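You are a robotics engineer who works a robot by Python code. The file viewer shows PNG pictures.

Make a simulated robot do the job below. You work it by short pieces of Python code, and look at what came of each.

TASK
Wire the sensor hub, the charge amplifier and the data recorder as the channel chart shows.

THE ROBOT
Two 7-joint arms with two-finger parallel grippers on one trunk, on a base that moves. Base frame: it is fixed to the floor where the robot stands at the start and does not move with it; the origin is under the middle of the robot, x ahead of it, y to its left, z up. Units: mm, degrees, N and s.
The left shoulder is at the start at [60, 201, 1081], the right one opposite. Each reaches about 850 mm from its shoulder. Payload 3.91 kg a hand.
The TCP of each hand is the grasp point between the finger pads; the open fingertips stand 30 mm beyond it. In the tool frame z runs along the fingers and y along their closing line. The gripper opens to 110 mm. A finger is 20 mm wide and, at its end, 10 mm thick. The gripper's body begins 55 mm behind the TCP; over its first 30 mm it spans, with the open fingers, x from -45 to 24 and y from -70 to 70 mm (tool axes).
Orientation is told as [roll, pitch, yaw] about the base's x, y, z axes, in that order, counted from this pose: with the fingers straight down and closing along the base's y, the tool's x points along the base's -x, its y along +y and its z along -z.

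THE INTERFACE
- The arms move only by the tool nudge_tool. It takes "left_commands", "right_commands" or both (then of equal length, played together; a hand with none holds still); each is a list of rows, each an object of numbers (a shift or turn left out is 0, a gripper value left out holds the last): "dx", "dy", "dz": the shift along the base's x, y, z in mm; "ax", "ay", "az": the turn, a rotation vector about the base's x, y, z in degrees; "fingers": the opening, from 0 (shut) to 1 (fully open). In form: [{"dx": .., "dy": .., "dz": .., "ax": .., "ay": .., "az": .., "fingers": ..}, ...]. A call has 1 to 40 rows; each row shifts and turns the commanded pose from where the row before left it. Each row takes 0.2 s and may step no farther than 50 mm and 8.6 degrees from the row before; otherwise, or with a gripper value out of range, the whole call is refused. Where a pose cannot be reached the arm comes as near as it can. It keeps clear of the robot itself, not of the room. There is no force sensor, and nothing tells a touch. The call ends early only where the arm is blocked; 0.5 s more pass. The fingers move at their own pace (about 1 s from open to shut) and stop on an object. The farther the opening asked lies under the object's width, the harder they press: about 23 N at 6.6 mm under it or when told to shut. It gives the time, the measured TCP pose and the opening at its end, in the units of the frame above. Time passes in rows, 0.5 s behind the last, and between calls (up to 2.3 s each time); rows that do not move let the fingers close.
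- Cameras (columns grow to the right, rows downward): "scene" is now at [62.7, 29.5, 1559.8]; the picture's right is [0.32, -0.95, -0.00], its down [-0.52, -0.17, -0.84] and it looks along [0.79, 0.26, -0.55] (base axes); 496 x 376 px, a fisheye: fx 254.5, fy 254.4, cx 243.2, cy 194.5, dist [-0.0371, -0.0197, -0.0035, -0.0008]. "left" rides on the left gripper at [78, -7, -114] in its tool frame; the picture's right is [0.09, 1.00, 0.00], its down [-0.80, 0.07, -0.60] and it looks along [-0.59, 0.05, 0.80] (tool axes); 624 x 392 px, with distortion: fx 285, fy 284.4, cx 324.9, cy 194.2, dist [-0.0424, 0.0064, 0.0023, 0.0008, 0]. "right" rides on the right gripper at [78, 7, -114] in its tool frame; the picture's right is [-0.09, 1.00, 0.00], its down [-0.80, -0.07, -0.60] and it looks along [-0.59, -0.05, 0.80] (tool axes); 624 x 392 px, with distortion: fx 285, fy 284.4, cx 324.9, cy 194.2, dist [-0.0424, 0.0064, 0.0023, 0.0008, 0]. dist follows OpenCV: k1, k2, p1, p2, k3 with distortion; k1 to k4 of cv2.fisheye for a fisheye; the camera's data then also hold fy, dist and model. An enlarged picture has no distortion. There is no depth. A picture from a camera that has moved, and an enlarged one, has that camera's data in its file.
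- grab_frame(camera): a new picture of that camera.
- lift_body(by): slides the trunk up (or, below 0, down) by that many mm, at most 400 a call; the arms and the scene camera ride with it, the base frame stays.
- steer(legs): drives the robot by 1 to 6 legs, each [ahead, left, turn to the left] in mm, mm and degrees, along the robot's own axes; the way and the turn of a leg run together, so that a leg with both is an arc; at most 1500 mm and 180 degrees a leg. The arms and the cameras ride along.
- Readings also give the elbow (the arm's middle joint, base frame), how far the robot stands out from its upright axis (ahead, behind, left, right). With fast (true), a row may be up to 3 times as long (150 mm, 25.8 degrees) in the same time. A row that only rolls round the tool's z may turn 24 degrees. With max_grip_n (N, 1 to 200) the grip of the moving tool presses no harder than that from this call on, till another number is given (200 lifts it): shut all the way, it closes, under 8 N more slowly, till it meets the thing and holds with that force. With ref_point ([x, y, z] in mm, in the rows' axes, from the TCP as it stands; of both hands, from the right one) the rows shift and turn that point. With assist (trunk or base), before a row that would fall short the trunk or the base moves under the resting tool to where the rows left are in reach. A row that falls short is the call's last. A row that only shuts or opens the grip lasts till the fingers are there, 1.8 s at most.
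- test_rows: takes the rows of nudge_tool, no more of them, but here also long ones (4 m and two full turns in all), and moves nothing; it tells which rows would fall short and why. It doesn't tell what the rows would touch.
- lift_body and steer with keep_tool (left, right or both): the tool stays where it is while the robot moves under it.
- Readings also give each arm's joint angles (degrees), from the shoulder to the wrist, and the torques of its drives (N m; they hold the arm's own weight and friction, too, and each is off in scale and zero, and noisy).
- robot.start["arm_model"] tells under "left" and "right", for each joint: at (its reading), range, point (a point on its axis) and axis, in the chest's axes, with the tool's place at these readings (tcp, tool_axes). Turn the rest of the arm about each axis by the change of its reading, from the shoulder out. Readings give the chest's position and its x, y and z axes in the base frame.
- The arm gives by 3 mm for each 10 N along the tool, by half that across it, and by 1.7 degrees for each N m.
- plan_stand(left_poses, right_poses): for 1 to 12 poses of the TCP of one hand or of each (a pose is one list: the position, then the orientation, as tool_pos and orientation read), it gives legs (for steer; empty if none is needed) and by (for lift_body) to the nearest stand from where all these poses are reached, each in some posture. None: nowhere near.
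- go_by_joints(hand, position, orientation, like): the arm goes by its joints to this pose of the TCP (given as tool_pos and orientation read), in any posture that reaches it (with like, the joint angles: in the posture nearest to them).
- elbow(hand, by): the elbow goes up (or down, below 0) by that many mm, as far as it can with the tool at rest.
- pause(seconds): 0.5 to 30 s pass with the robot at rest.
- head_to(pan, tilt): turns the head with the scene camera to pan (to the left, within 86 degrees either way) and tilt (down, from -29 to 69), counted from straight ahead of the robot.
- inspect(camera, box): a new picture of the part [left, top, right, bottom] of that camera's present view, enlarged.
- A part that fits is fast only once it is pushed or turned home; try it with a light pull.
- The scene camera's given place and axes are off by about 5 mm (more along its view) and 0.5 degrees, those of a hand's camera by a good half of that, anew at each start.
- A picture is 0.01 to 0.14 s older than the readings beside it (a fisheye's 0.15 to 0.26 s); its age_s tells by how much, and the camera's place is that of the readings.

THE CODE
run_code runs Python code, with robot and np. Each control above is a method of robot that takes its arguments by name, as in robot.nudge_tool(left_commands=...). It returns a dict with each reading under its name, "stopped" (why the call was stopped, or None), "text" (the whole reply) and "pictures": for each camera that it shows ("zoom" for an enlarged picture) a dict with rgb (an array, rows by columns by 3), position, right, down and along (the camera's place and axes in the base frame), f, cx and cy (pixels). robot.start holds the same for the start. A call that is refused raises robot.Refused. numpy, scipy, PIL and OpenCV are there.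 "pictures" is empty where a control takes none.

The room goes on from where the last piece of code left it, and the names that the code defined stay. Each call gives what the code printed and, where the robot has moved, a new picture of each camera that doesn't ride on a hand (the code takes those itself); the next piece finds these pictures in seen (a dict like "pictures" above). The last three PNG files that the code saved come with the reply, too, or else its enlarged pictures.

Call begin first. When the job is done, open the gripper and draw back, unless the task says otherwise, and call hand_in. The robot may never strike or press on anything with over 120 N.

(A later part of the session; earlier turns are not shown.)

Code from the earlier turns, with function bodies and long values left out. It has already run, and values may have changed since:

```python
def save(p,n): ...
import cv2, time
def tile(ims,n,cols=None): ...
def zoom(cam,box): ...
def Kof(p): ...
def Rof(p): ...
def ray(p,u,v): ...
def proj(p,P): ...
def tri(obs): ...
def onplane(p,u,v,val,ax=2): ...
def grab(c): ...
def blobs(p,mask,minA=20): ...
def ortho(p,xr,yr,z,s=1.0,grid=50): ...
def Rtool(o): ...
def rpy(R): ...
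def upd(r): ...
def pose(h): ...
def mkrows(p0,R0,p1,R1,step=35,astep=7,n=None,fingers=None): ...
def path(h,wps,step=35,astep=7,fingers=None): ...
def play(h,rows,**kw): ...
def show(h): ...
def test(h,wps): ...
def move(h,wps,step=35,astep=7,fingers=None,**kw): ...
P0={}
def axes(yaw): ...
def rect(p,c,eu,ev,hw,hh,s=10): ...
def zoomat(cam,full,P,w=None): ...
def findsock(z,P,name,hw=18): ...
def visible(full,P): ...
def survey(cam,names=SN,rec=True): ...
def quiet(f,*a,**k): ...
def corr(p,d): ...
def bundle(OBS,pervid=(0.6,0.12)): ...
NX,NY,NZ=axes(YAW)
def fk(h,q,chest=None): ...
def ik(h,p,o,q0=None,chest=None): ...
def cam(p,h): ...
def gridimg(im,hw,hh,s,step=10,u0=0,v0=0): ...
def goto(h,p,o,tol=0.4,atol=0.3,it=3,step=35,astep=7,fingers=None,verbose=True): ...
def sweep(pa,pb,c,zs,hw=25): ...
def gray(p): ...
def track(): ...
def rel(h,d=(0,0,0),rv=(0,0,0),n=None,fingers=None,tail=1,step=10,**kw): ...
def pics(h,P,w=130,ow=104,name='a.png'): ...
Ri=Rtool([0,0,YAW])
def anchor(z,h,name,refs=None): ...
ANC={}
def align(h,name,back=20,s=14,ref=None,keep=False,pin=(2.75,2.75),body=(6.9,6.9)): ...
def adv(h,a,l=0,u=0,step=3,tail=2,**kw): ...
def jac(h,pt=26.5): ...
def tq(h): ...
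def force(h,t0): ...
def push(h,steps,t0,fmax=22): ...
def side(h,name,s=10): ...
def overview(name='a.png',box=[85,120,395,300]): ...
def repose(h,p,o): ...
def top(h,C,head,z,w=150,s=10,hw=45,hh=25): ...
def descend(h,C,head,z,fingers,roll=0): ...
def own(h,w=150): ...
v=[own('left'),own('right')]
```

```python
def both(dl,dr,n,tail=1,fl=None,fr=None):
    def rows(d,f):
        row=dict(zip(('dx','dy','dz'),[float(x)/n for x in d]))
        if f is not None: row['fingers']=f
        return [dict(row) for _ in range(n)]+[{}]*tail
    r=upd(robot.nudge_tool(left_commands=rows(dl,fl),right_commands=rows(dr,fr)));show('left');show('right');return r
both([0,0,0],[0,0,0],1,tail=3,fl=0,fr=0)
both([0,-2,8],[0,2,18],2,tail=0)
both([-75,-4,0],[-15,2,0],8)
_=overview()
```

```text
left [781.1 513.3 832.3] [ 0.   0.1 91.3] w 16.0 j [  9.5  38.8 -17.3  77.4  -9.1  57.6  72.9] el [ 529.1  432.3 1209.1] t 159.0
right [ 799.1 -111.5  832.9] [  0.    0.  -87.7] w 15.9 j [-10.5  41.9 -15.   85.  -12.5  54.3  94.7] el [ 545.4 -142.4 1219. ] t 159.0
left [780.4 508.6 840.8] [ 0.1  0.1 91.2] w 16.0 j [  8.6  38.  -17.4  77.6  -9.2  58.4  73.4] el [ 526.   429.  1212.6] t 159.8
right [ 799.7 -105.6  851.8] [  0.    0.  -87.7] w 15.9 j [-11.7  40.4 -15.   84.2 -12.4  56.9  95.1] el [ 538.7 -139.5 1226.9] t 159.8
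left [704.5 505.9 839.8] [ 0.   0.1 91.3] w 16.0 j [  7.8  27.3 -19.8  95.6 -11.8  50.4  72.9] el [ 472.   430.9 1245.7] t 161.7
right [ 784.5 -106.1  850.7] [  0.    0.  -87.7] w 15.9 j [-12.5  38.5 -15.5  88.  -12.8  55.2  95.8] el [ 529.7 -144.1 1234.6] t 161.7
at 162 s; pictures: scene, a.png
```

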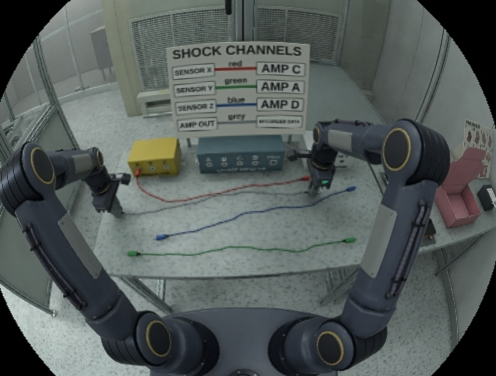

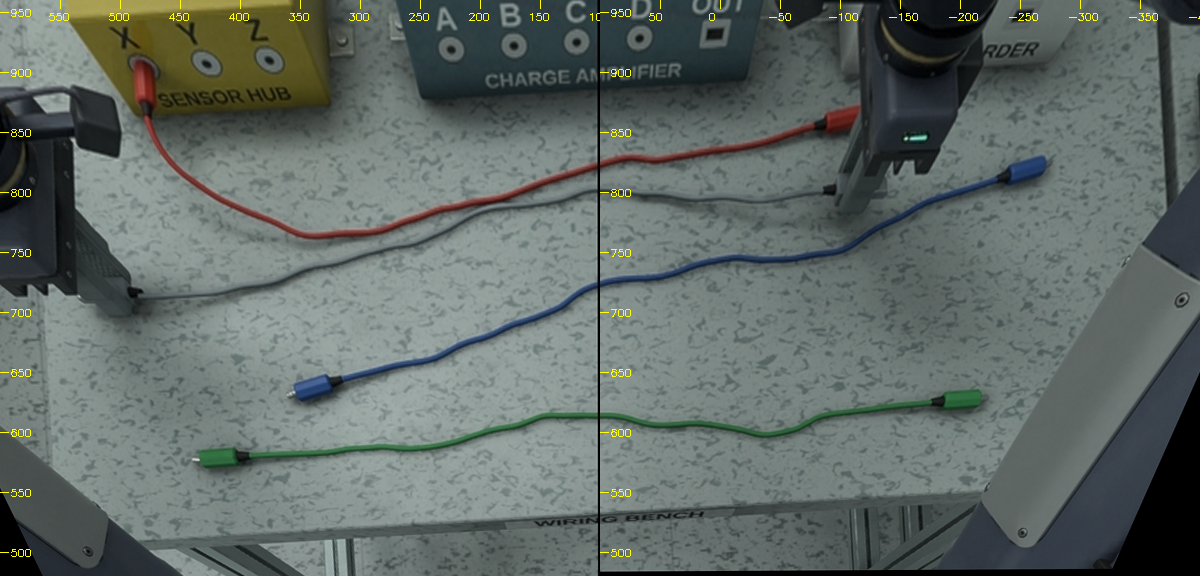

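```python
print(ik('left',[550,335,833],[0,0,91]),ik('right',[581,-282,833],[0,0,-88]))
both([0,0,100],[0,0,90],6)
pl,pr=pose('left')[0],pose('right')[0]
dl=np.array([551,336,pl[2]])-pl;dr=np.array([582,-281,pr[2]])-pr
test('left',[(pl+dl,None),(pl+dl-[0,0,107],None)]);test('right',[(pr+dr,None),(pr+dr-[0,0,107],None)])
```

```text
(array([ -2.61,  10.02,  -3.  , 136.63, -33.01,  37.96, 117.36]), np.float64(0.0030293511400698186), array([ 378.04,  420.21, 1283.96])) (array([ 15.77,  11.33, -16.92, 119.94, -21.24,  40.27,  71.53]), np.float64(0.0006869672102993718), array([ 387.56, -224.77, 1275.99]))
left [705.9 508.3 940.5] [ 0.   0.1 91.3] w 16.0 j [  2.9  19.1 -20.   88.2 -13.1  66.8  73.9] el [ 431.1  421.4 1267.5] t 163.6
right [ 783.8 -106.2  939.5] [  0.    0.  -87.7] w 15.9 j [-16.4  31.4 -15.7  82.3 -12.8  68.7  95.7] el [ 492.8 -145.2 1256.2] t 163.6
every row is in reach
every row is in reach
at 164 s; pictures: scene
```

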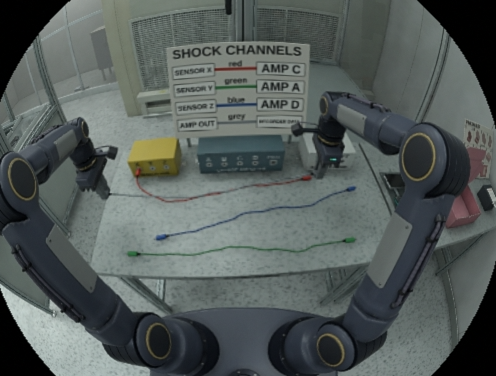

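```python
both(dl,dr,16)
both([0,0,-85],[0,0,-85],8)
_=overview()
tile([grab('left'),grab('right')],'b.png')
```

```text
left [550.4 332.6 941.2] [ 0.   0.1 91.3] w 16.0 j [-16.8  -6.   -7.4 127.2 -22.8  64.  111.5] el [ 285.4  429.5 1285.7] t 168.0
right [ 583.7 -279.1  938.9] [  0.    0.  -87.7] w 15.9 j [ -3.4  -1.7 -26.6 112.4 -21.6  62.6  73.9] el [ 313.8 -214.3 1288. ] t 168.0
left [548.7 333.2 856.9] [ 0.   0.1 91.3] w 16.0 j [-12.6   5.6 -11.2 135.5 -28.2  43.1 113.8] el [ 351.4  413.5 1290.4] t 170.3
right [ 582.6 -282.   855.3] [  0.    0.  -87.7] w 15.9 j [  1.9   8.8 -29.8 119.  -18.4  44.2  69.3] el [ 377.2 -211.  1284.5] t 170.3
at 170 s; pictures: scene, a.png, b.png
```

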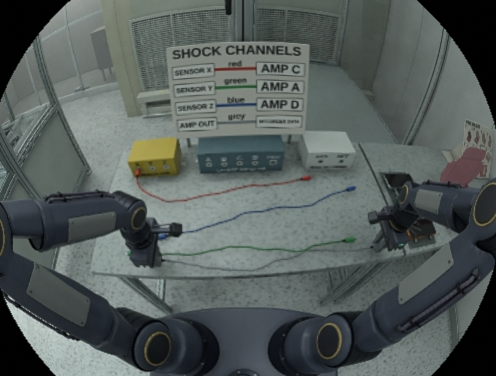

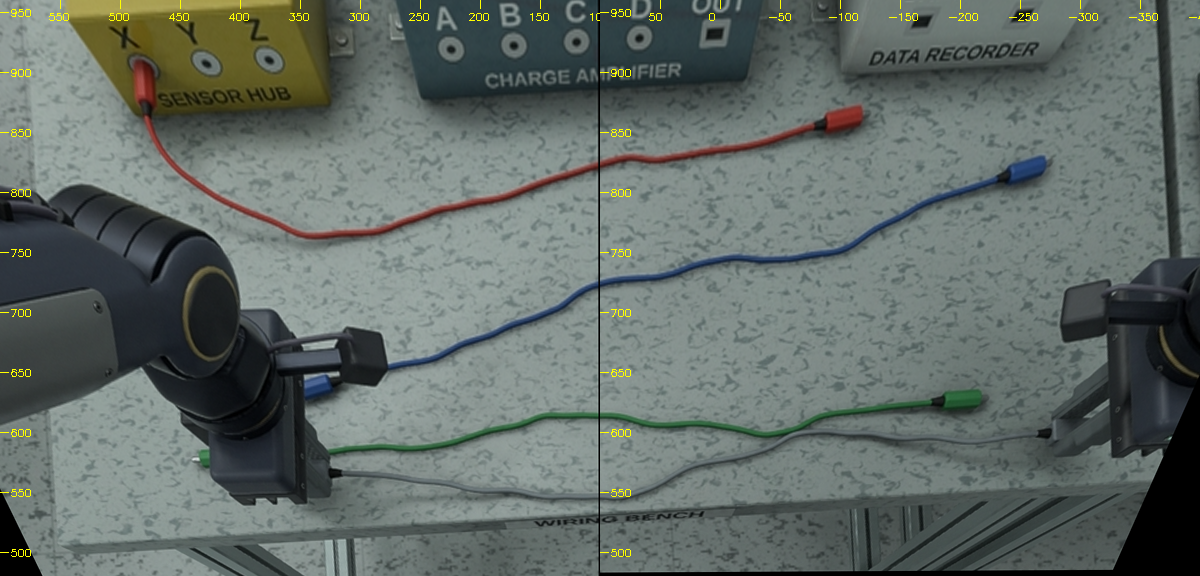

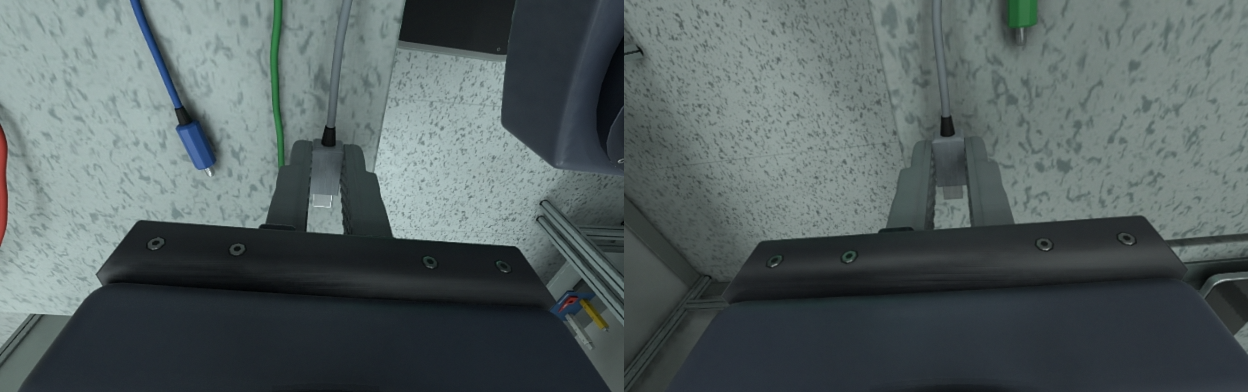

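```python
pl,pr=pose('left')[0],pose('right')[0]
both([0,3,833.5-pl[2]],[-2,-3,833.5-pr[2]],6,tail=2)
both([0,0,0],[0,0,0],1,tail=2,fl=0.27,fr=0.27)
both([0,0,60],[0,0,60],4,tail=0)
both([60,10,60],[90,30,90],5)
_=overview()
tile([grab('left'),grab('right')],'b.png')
```

```text
left [548.9 336.8 833.8] [ 0.   0.1 91.3] w 16.0 j [-11.    9.9 -12.8 136.8 -30.5  36.9 114.4] el [ 380.2  409.6 1289.9] t 172.1
right [ 581.9 -283.8  833.4] [  0.    0.  -87.7] w 15.9 j [  4.2  12.1 -30.1 120.  -16.8  39.5  67. ] el [ 392.2 -215.6 1278.2] t 172.1
left [550.2 337.6 833. ] [ 0.1  0.1 91.3] w 30.1 j [-10.9   9.8 -12.8 136.8 -30.5  37.  114.3] el [ 377.1  410.3 1286.1] t 173.3
right [ 581.  -285.1  833. ] [ -0.1   0.1 -87.7] w 30.0 j [  4.2  12.3 -30.1 120.  -16.7  39.5  67. ] el [ 392.2 -215.6 1278.2] t 173.3
left [550.1 335.6 890.9] [ 0.1  0.1 91.3] w 30.1 j [-13.8  -0.2  -9.8 132.4 -25.6  52.2 111.5] el [ 315.5  422.6 1288.1] t 175.2
right [ 581.2 -285.1  894. ] [ -0.1   0.1 -87.7] w 30.0 j [ -0.2   3.3 -29.  116.2 -20.1  52.8  70.6] el [ 344.  -210.2 1290. ] t 175.2
left [609.3 345.1 951.1] [ 0.1  0.1 91.2] w 30.1 j [-14.3   2.8  -8.9 116.  -21.5  64.9 106.1] el [ 331.4  422.7 1289.7] t 176.8
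right [ 671.3 -252.3  984. ] [ -0.1   0.1 -87.7] w 30.0 j [ -7.4   9.2 -22.4  95.  -16.7  72.   78.1] el [ 377.8 -208.  1285.6] t 176.8
at 177 s; pictures: scene, a.png, b.png
```

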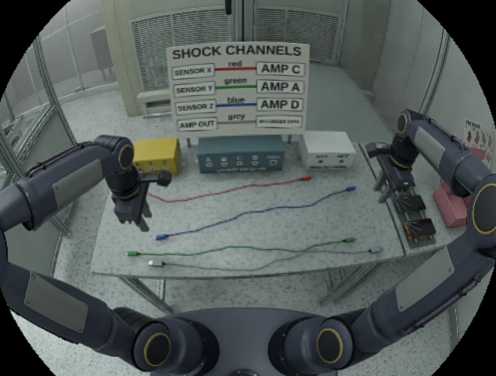

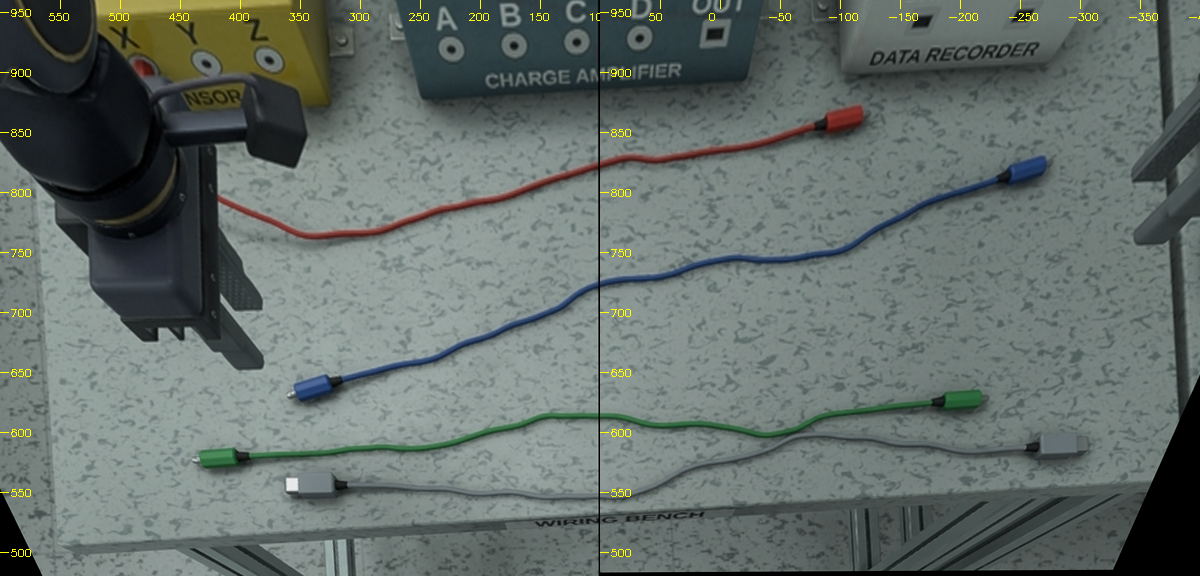

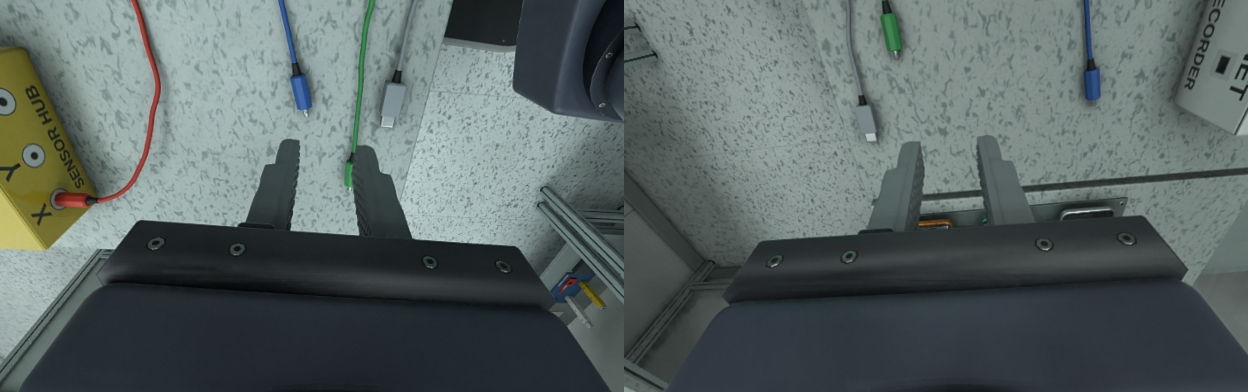

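```python
goto('left',[634,337,880],[0,0,104],it=0,fingers=0.28)
upd(robot.pause(seconds=0.5))
save(top('left',[634,337],104,807),'a.png')
```

```text
left [634.  339.2 879.3] [ -0.3  -0.4 104. ] w 30.1 j [-12.6  14.1 -11.7 118.7 -23.4  50.  120.4] el [ 400.2  403.7 1286.8] t 177.9
at 178 s; pictures: scene, a.png
```

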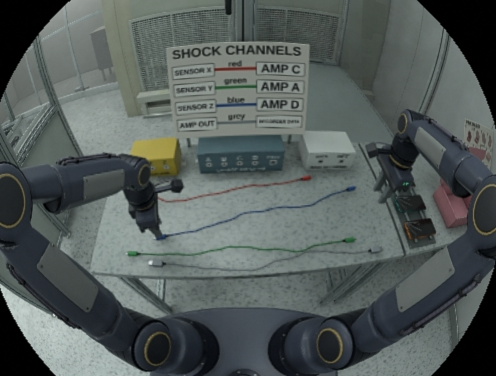

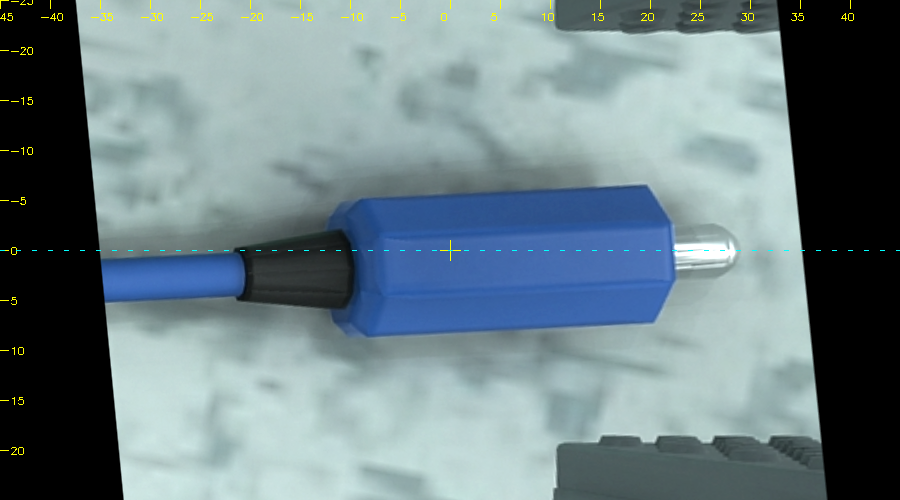

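```python
def uv2xy(C,head,u,v):
    a,b,_=axes(head);return (np.array([C[0],C[1],0.])+u*a-v*b)[:2]
descend('left',uv2xy([634,337],104,0.5,1.3),106.9,832,0.28)
a=own('left');rel('left',fingers=0,tail=3);b=own('left')
rel('left',[0,0,45],step=15);show('left');c=own('left')
tile([a,b,c],'a.png',2)
```

```text
left [634.1 338.3 831.8] [  0.    0.3 107.1] w 30.1 j [-10.3  20.9 -13.5 120.9 -23.4  40.1 122.5] el [ 435.4  397.1 1275.1] t 180.7
left [635.7 336.5 877.1] [  0.1   0.3 107.1] w 12.7 j [-12.7  14.7 -12.5 118.2 -21.8  49.7 121.8] el [ 403.2  401.5 1285.4] t 183.2
at 183 s; pictures: scene, a.png
```

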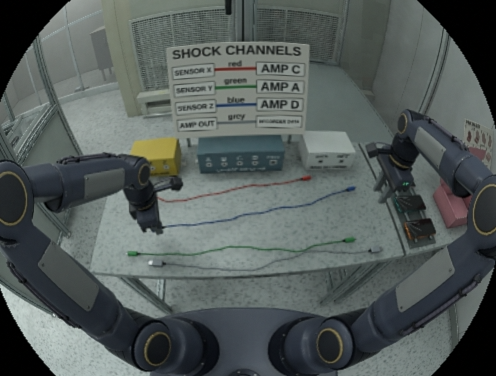

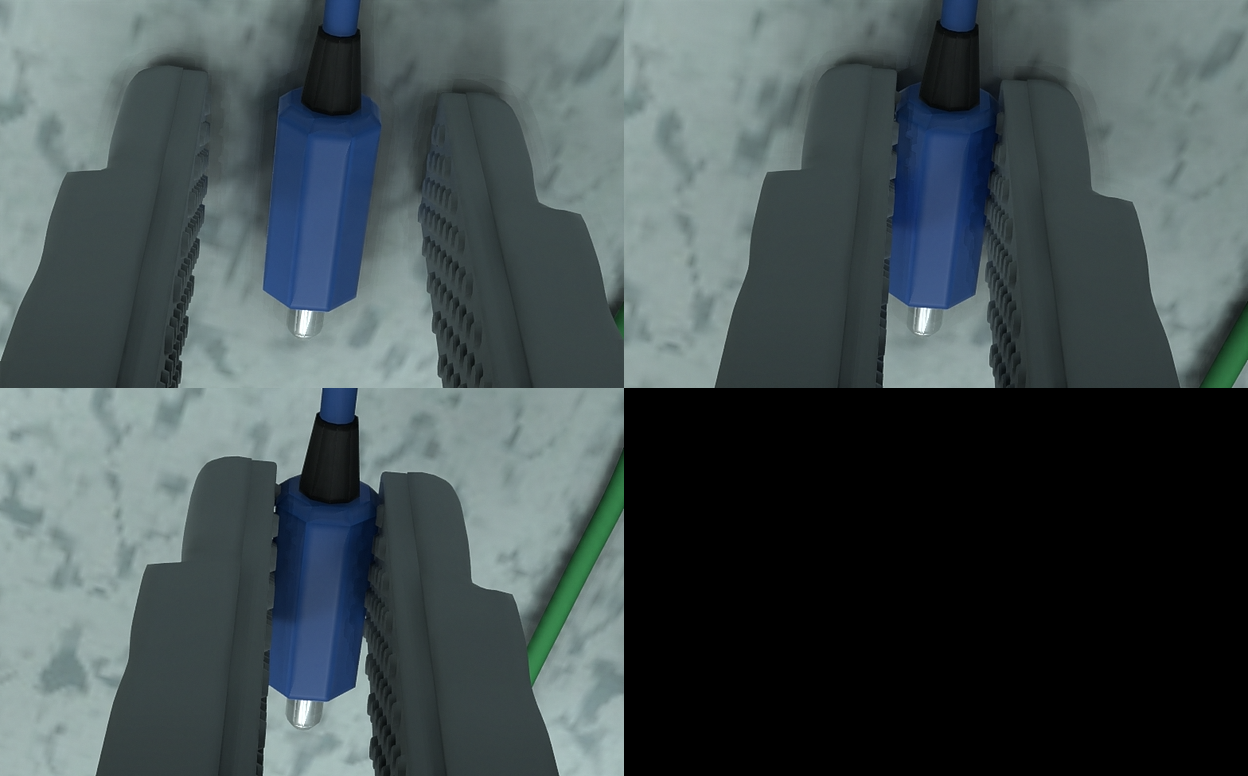

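```python
def approach(h,name,gap=18,hz=25.3,tip=28,via=None,step=15):
    T=P0[name]-NX*(tip+gap)+NZ*hz
    goto(h,T-NX*35+NZ*15 if via is None else via,Ri,it=0,astep=5,step=step,verbose=False)
    return goto(h,T,Ri,it=0,step=8)
approach('left','Z')
repose('right',[690,-220,990],[0,0,0])
move('right',[([730,0,960],[0,-35,60]),([780,180,900],[0,-52,78])],fingers=1)
upd(robot.pause(seconds=0.5))
ANC.clear();cs=align('left','Z',back=24)
```

```text
left [828.5 362.2 868.3] [ 0.4 -0.1  3.3] w 12.7 j [  5.9  42.2   7.8  74.1 -28.2  66.4  14.7] el [ 544.5  414.3 1200.7] t 189.5
right [ 690.8 -218.9  990.6] [0.  0.2 0.3] w 30.0 j [  0.2  11.2  -7.3  93.  -19.2  74.2  -2.2] el [ 391.1 -208.6 1280.2] t 191.6
right [778.7 181.2 897.9] [  0.8 -52.4  77.3] w 109.2 j [  5.2  48.1  31.7  95.1  11.9  23.6 -76.1] el [ 573.2 -194.8 1177.1] t 195.7
left shift [0.86 0.5  0.82]
right shift [-0.94  0.37 -0.08]
at 196 s; pictures: scene, a.png
```

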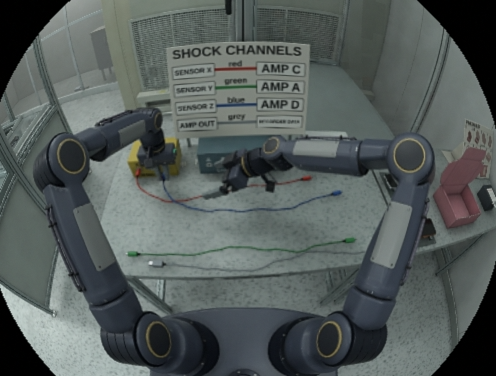

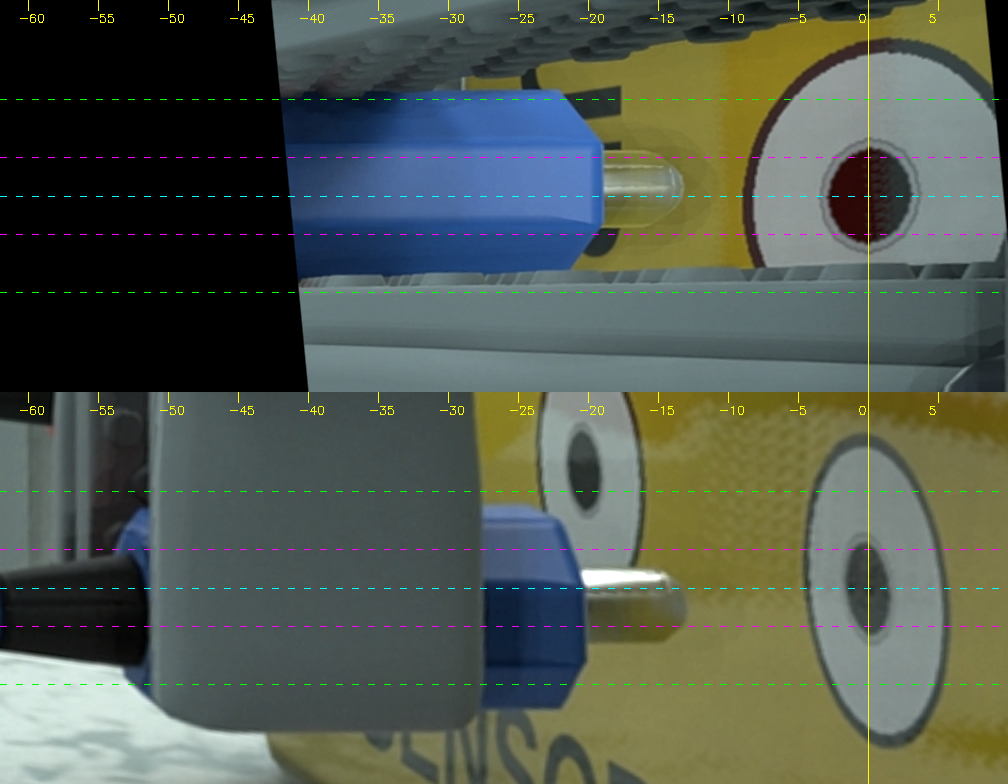

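```python
adv('left',9.5,-0.4,1.5);show('left')
cs=align('left','Z',back=15,keep=True)
```

```text
left [836.7 362.6 871.4] [ 0.4 -0.1  3.3] w 12.7 j [  5.7  43.2   7.8  71.6 -28.   67.8  14.2] el [ 551.1  413.1 1195.6] t 197.9
left shift [ 0.98 -0.17  0.78]
at 198 s; pictures: scene, a.png
```

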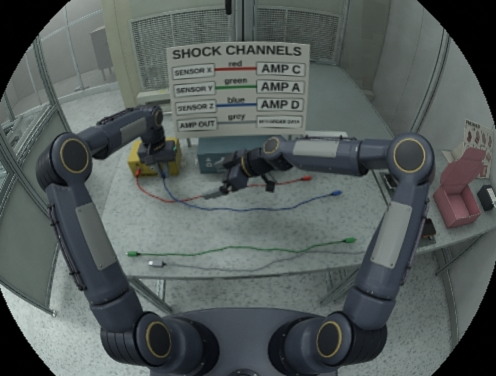

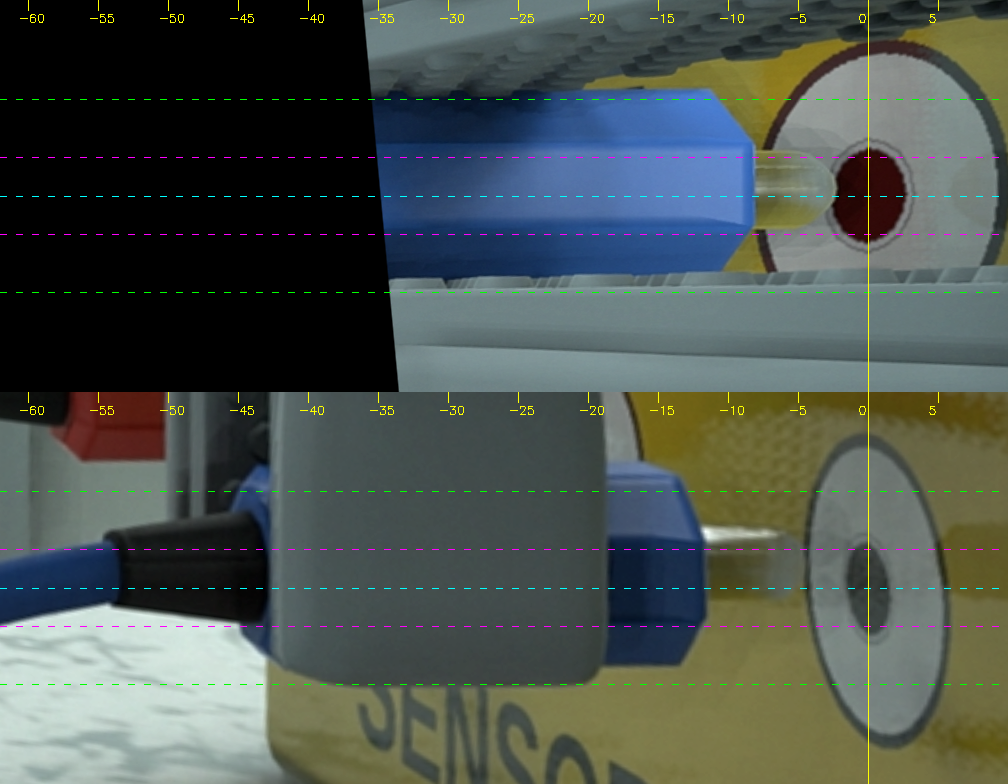

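```python
adv('left',1.5,-0.5,-1.4);show('left')
cs=align('left','Z',back=15,keep=True)
```

```text
left [837.4 360.3 870.3] [ 0.4 -0.1  3.3] w 12.7 j [  5.6  43.4   7.8  71.4 -28.   67.8  14.2] el [ 551.1  414.9 1192.9] t 198.6
left shift [-0.01 -0.79 -0.09]
at 199 s; pictures: scene, a.png
```

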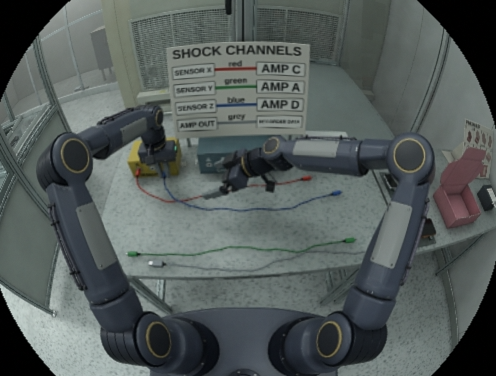

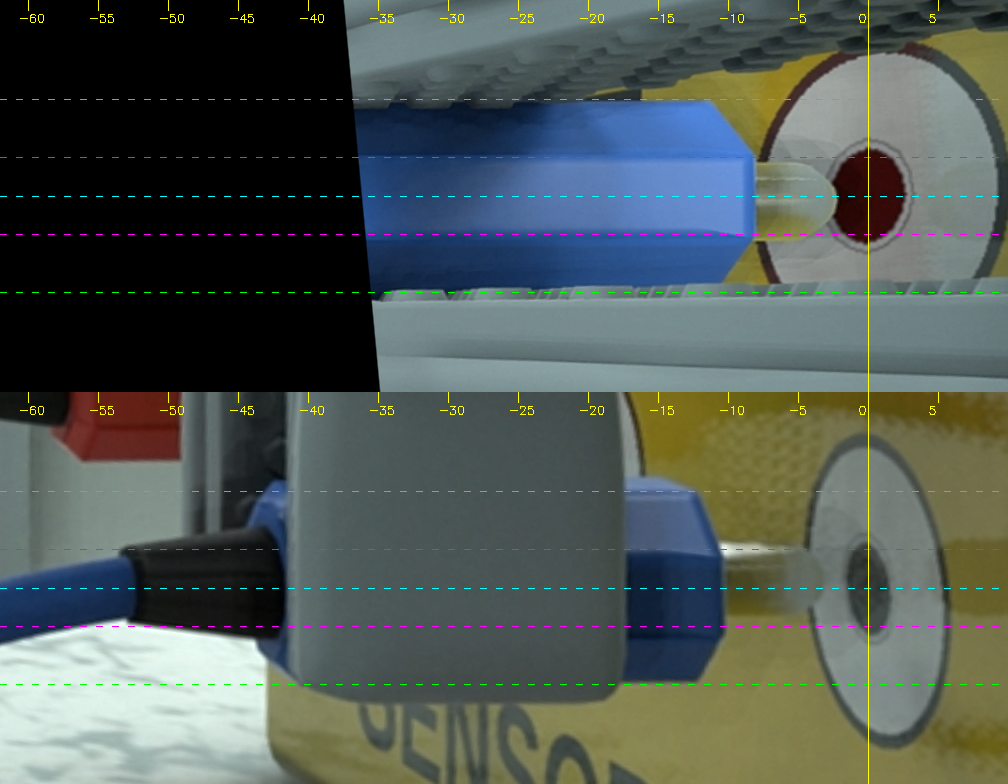

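```python
adv('left',1.2,0.1,-0.5);t0=tq('left');v=[side('left','Z')]
push('left',[2,2,2,2],t0,fmax=12);v.append(side('left','Z'))
tile(v,'a.png',2)
```

```text
2 n,t,z [858.88 316.22 870.1 ] [0.4, -0.1, 3.3] F [-0.24  0.   -0.  ] dtq [-0.04  0.33  0.02 -0.1   0.01  0.07  0.01] w 12.7
2 n,t,z [862.45 315.53 869.7 ] [0.3, 0.0, 3.3] F [0.67 0.46 0.5 ] dtq [ 0.01 -0.11 -0.1  -0.59 -0.13 -0.11  0.02] w 12.7
2 n,t,z [862.85 315.41 869.1 ] [0.3, 0.1, 3.3] F [3.18 0.59 0.15] dtq [-0.11 -0.07  0.08 -1.41 -0.3  -0.66  0.01] w 12.7
2 n,t,z [864.82 314.9  868.9 ] [0.5, 0.3, 3.4] F [ 5.54 -1.02 -0.75] dtq [-1.1   0.62  0.69 -1.92 -0.08 -1.27 -0.03] w 12.7
at 203 s; pictures: scene, a.png
```

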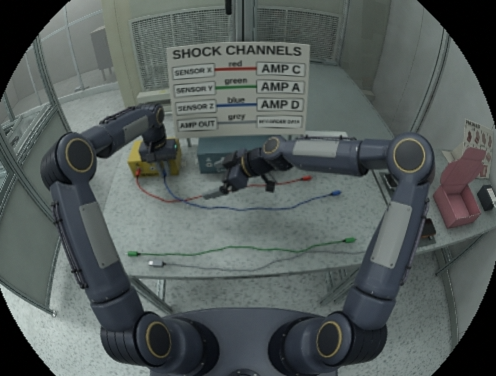

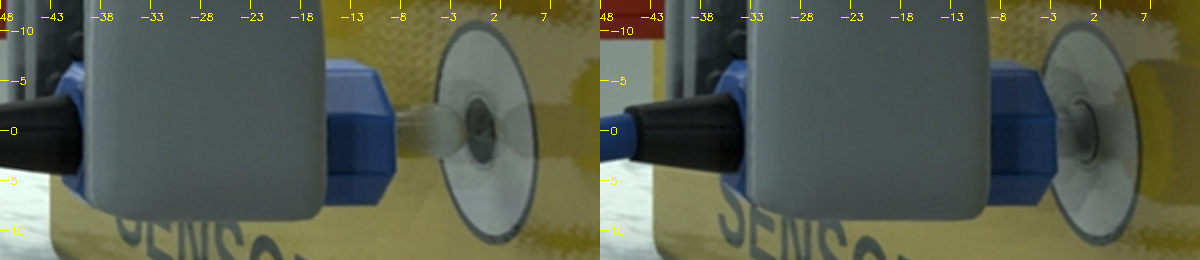

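```python
push('left',[1.5]*10,t0,fmax=16.5);v=[side('left','Z')]
tile(v,'a.png',2)
```

```text
1.5 n,t,z [864.83 315.   870.1 ] [0.5, 0.4, 3.4] F [ 6.93 -1.15 -0.99] dtq [-1.25  0.66  0.76 -2.34 -0.12 -1.59 -0.02] w 12.7
1.5 n,t,z [866.45 315.31 868.8 ] [0.4, 0.6, 3.3] F [ 8.67 -0.08 -0.8 ] dtq [-0.55 -0.11  0.53 -2.93 -0.42 -1.94 -0.01] w 12.7
1.5 n,t,z [866.65 315.3  870.  ] [0.4, 0.6, 3.4] F [11.15  0.19 -0.7 ] dtq [-0.81 -0.39  0.3  -3.89 -0.59 -2.48 -0.01] w 12.7
1.5 n,t,z [869.2  316.16 870.2 ] [0.5, 0.5, 3.3] F [ 8.29  0.   -0.03] dtq [-0.78 -0.68  0.47 -2.83 -0.42 -1.86  0.01] w 12.7
1.5 n,t,z [870.37 315.7  869.6 ] [0.6, 0.5, 3.4] F [ 8.37 -1.24 -0.33] dtq [-1.46 -0.04  0.85 -2.83 -0.15 -1.93 -0.04] w 12.7
1.5 n,t,z [870.47 315.69 869.7 ] [0.4, 0.5, 3.3] F [ 9.9  -0.23 -0.49] dtq [-0.83 -0.23  0.43 -3.53 -0.42 -2.22 -0.02] w 12.7
1.5 n,t,z [870.58 315.78 869.8 ] [0.4, 0.9, 3.4] F [14.88  0.05 -1.4 ] dtq [-1.09 -0.04  0.53 -5.11 -0.73 -3.32  0.01] w 12.7
1.5 n,t,z [870.68 315.78 869.8 ] [0.4, 1.0, 3.4] F [18.52 -0.44 -3.78] dtq [-1.04  0.6   0.63 -5.5  -0.79 -4.19  0.01] w 12.7
at 210 s; pictures: scene, a.png
```

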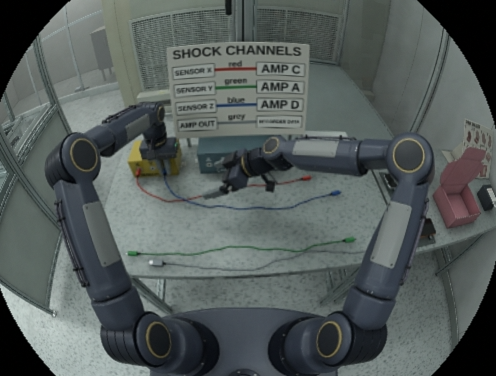

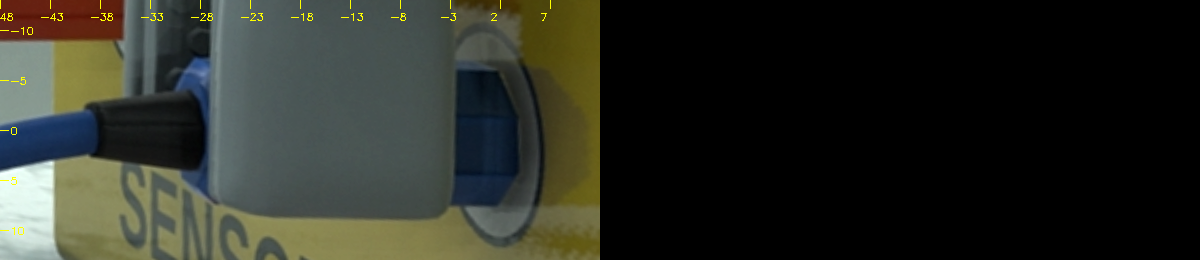

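```python
def finish(h,name,t0,op=0.27):
    push(h,[-3,-2],t0,fmax=99)
    for i in range(6):
        if force(h,t0)[0]<-2: break
        push(h,[-1.0],t0,fmax=99)
    v=[side(h,name)]
    push(h,[1.2],t0)
    rel(h,fingers=op,tail=2)
    adv(h,-3,0,30,step=10,tail=0);adv(h,-30,0,25,step=20);show(h)
    v.append(side(h,name));tile(v,'b.png',2)
finish('left','Z',t0)
move('right',[([740,60,980],[0,-35,50]),([720,-250,1010],[0,0,0])])
move('left',[([700,520,1020],[0,0,0])])
_=overview()
```

```text
-3 n,t,z [870.58 315.78 869.7 ] [0.4, 0.8, 3.4] F [13.31 -0.37 -2.86] dtq [-0.88  0.34  0.43 -3.78 -0.57 -3.02 -0.01] w 12.7
-2 n,t,z [870.37 315.7  869.4 ] [0.6, 0.4, 3.4] F [ 6.12 -1.5  -1.9 ] dtq [-1.09  0.56  0.66 -1.33  0.01 -1.46  0.01] w 12.7
-1.0 n,t,z [870.27 315.7  869.4 ] [0.6, 0.4, 3.4] F [ 5.66 -1.42 -1.31] dtq [-0.97  0.55  0.76 -1.53  0.02 -1.34  0.  ] w 12.7
-1.0 n,t,z [870.27 315.7  869.4 ] [0.5, 0.2, 3.4] F [ 3.45 -1.45 -0.94] dtq [-1.03  0.48  0.63 -0.79  0.13 -0.85 -0.02] w 12.7
-1.0 n,t,z [870.27 315.7  869.4 ] [0.5, 0.3, 3.4] F [ 3.04 -1.18  0.8 ] dtq [-1.02 -0.19  0.75 -1.3   0.1  -0.73 -0.01] w 12.7
-1.0 n,t,z [870.17 315.71 869.3 ] [0.4, -0.1, 3.4] F [-2.49 -1.54  2.88] dtq [-1.24 -1.05  0.91  0.41  0.43  0.47 -0.02] w 12.7
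1.2 n,t,z [870.17 315.71 869.3 ] [0.4, 0.0, 3.4] F [-1.3  -1.72  3.57] dtq [-1.55 -1.    1.08 -0.5   0.42  0.22 -0.03] w 12.7
left [819.  357.3 926.5] [0.4 0.1 3.3] w 29.9 j [  3.4  36.9   8.1  72.8 -26.4  73.5  14.3] el [ 520.9  409.9 1219.4] t 219.2
right [ 721.  -248.3 1011.1] [-0.3  0.3  0.1] w 109.2 j [ -6.8  16.5 -20.4  81.9 -14.4  78.7  -9.9] el [ 420.4 -196.6 1281.4] t 223.0
left [ 699.8  522.  1018.6] [-0.4 -0.3  0.2] w 29.9 j [ 20.9  14.3   5.3  78.8 -20.3  81.5 -14.1] el [ 399.1  447.1 1268.9] t 224.9
at 225 s; pictures: scene, b.png, a.png
```

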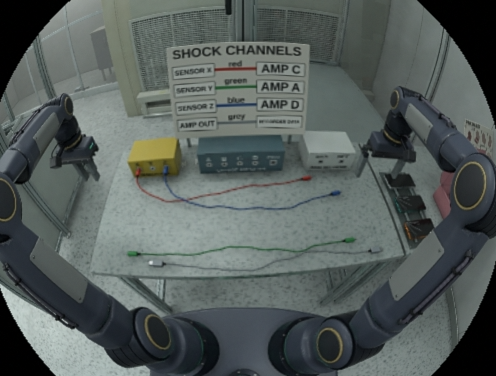

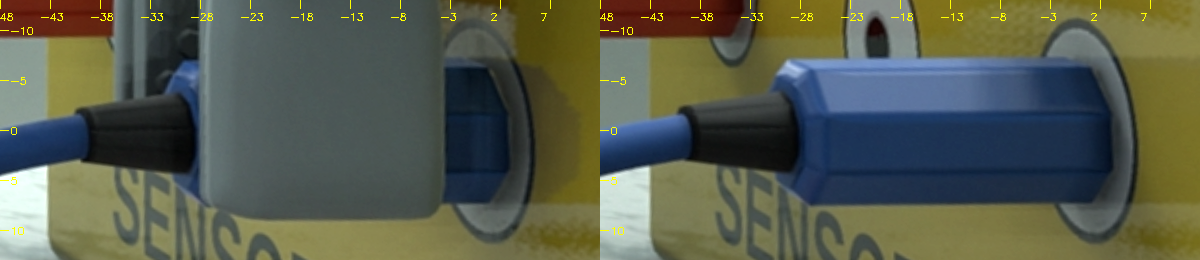

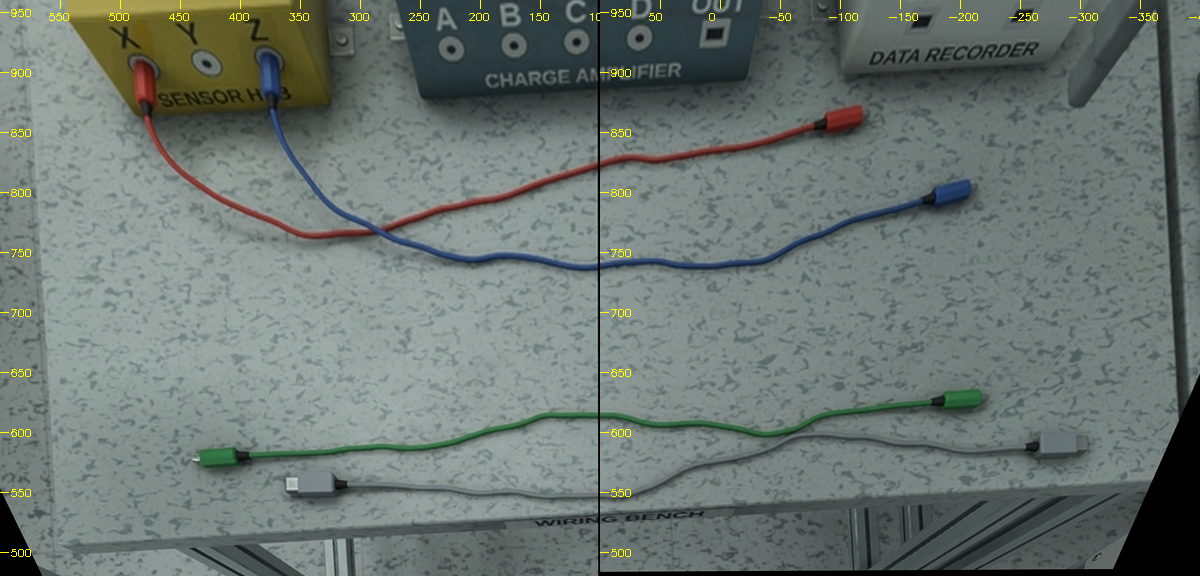

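```python
goto('right',[810,-120,960],[5,0,-76],it=0,fingers=0.26)
goto('right',[852,-102,882],[5,0,-76],it=0,step=15)
upd(robot.pause(seconds=0.5))
save(top('right',[857,-103],-76,807.5),'a.png')
```

```text
right [ 807.2 -122.   960.8] [  4.9  -0.2 -75.9] w 28.7 j [-24.8  33.3 -32.2  77.9  -1.9  67.1  73.9] el [ 490.4 -117.5 1262.5] t 228.2
right [ 854.1 -101.7  882.3] [  5.3   0.2 -75.9] w 28.7 j [-19.3  45.7 -29.1  72.6   2.2  59.7  73.5] el [ 550.9 -100.5 1218.1] t 230.1
at 231 s; pictures: scene, a.png
```

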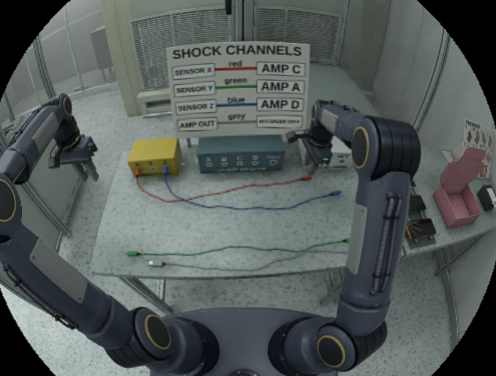

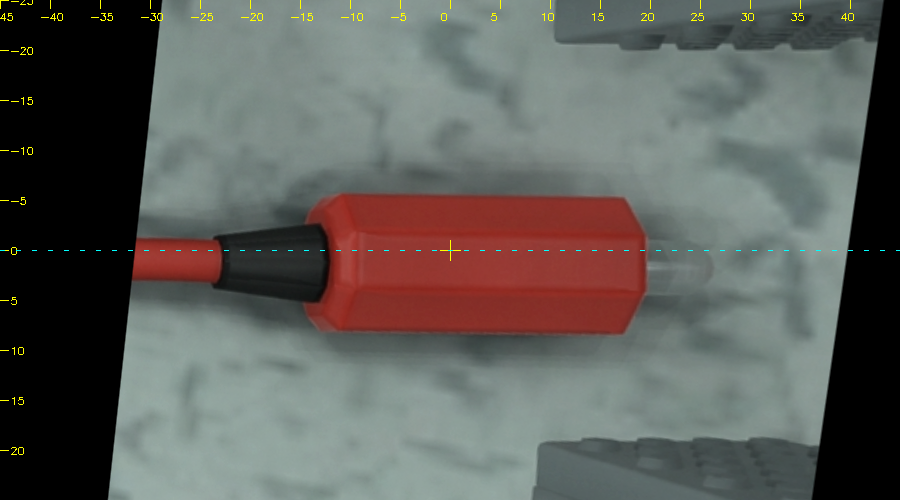

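```python
C=uv2xy([857,-103],-76,-2,1.3)-25.5*Rtool([5,0,-76.6])[:2,2]
tr0=tq('right')
descend('right',C,-76.6,833,0.26,roll=5);print(force('right',tr0))
a=own('right');rel('right',fingers=0,tail=3);b=own('right')
rel('right',[-3,0,12],tail=0);rel('right',[-25,5,30],step=15);show('right');c=own('right')
tile([a,b,c],'a.png',2)
```

```text
right [ 854.1 -102.1  834.2] [  5.   -0.1 -76.7] w 28.7 j [-17.5  49.8 -28.5  74.9   3.1  53.4  73.7] el [ 569.7  -96.3 1201.2] t 232.8
[-0.18  0.04  0.12]
right [825.4 -99.  875.3] [  5.   -0.2 -76.7] w 12.5 j [-22.1  42.5 -30.4  80.8   1.2  55.5  75.2] el [ 535.   -99.  1234.4] t 236.2
at 236 s; pictures: scene, a.png
```

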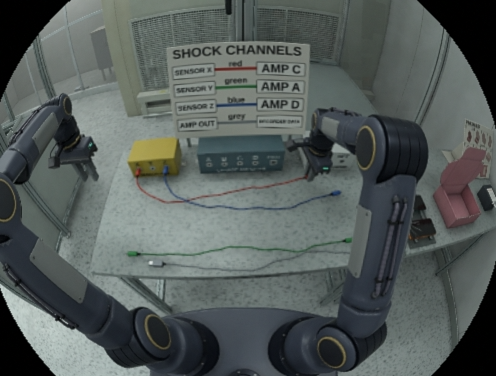

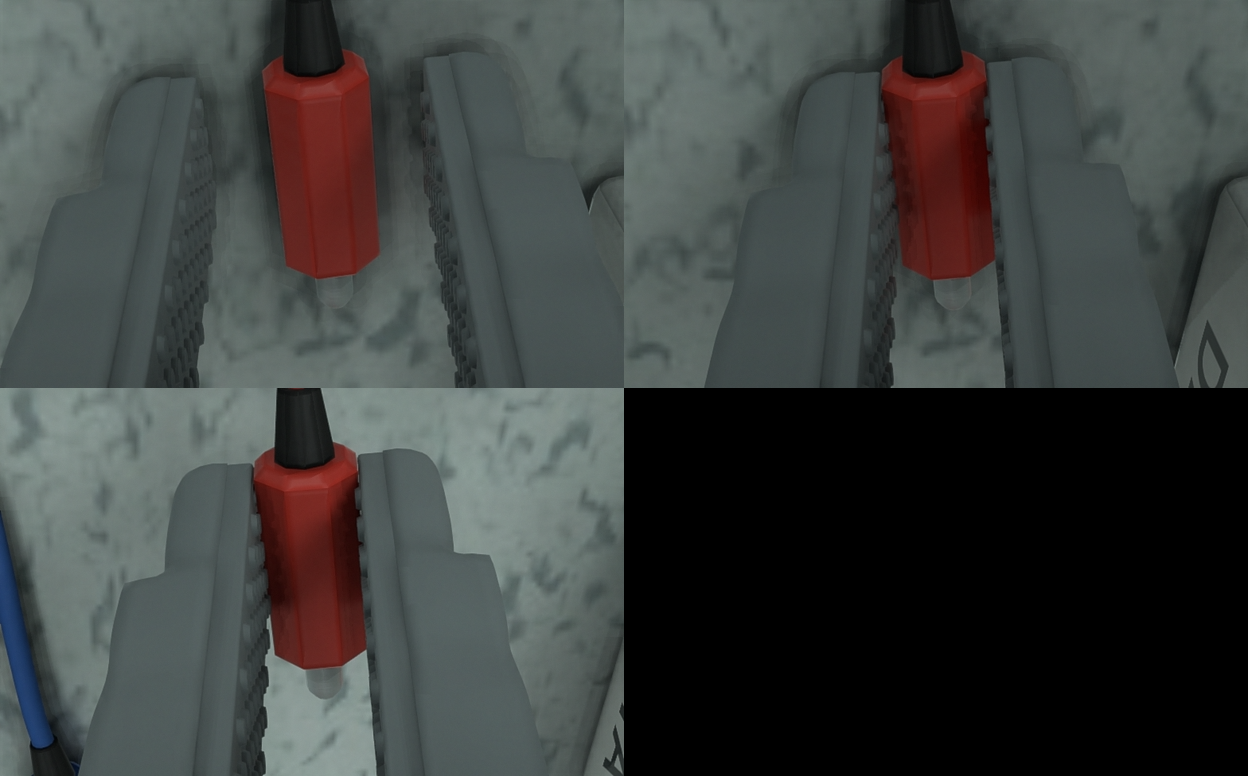

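```python
goto('right',[770,-40,885],[0,0,-15],it=0,step=12,astep=5)
approach('right','C',hz=26.3,via=[785,112,885])
test('left',[([740,450,980],[0,-30,-45]),([775,300,905],[0,-52,-72])])
move('left',[([740,450,980],[0,-30,-45]),([775,300,905],[0,-52,-72])],fingers=1)
upd(robot.pause(seconds=0.5))
ANC.clear();cs=align('right','C',back=24)
tile([grab('left'),grab('right')],'b.png')
```

```text
right [771.1 -38.8 886.6] [ -0.2   0.1 -15.1] w 12.5 j [-22.6  37.1 -16.3  88.5 -11.7  59.5  31. ] el [ 511.3 -114.3 1249.7] t 239.3
right [839.3 115.3 869.3] [-0.1 -0.1  3.2] w 12.5 j [-28.3  59.2  -8.7  59.3 -11.9  70.2  25.4] el [ 580.3  -27.1 1180.8] t 243.8
every row is in reach
left [772.1 299.2 903. ] [  0.2 -52.1 -71.7] w 109.5 j [  38.3   32.9   30.8   97.7   22.3   47.1 -102.3] el [ 461.6  514.2 1201.2] t 246.9
right shift [-0.21 -2.   -0.21]
left shift [-1.1  -0.55 -0.14]
at 247 s; pictures: scene, a.png, b.png
```

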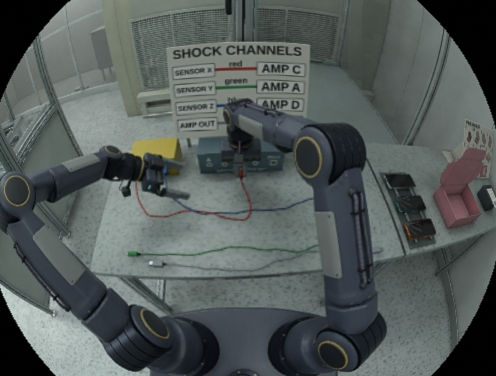

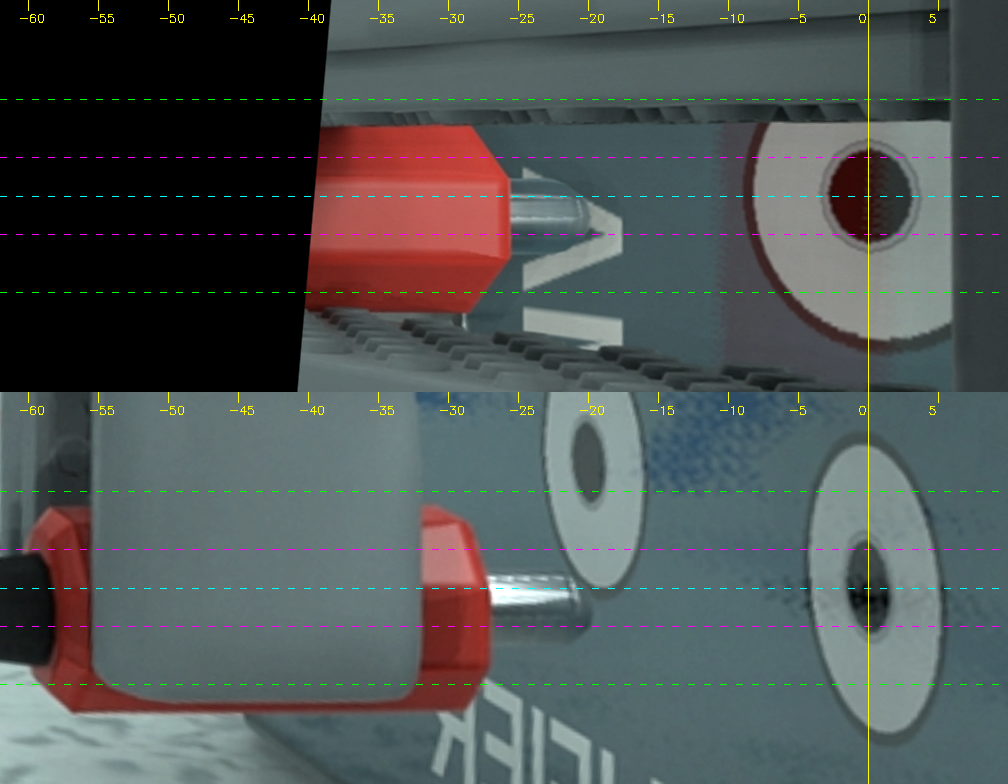

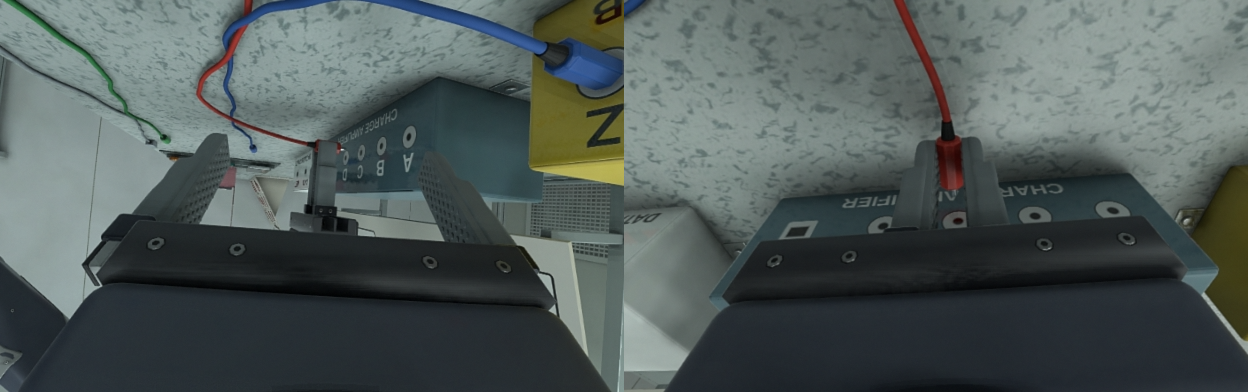

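```python
adv('right',15,1.5,1.3);show('right')
cs=align('right','C',back=15,keep=True)
```

```text
right [854.8 117.3 871.6] [-0.1 -0.1  3.2] w 12.5 j [-27.5  61.7  -8.5  53.9 -11.7  72.8  24.4] el [ 585.4  -19.3 1168.3] t 249.0
right shift [ 0.34 -1.57  0.27]
at 249 s; pictures: scene, a.png
```

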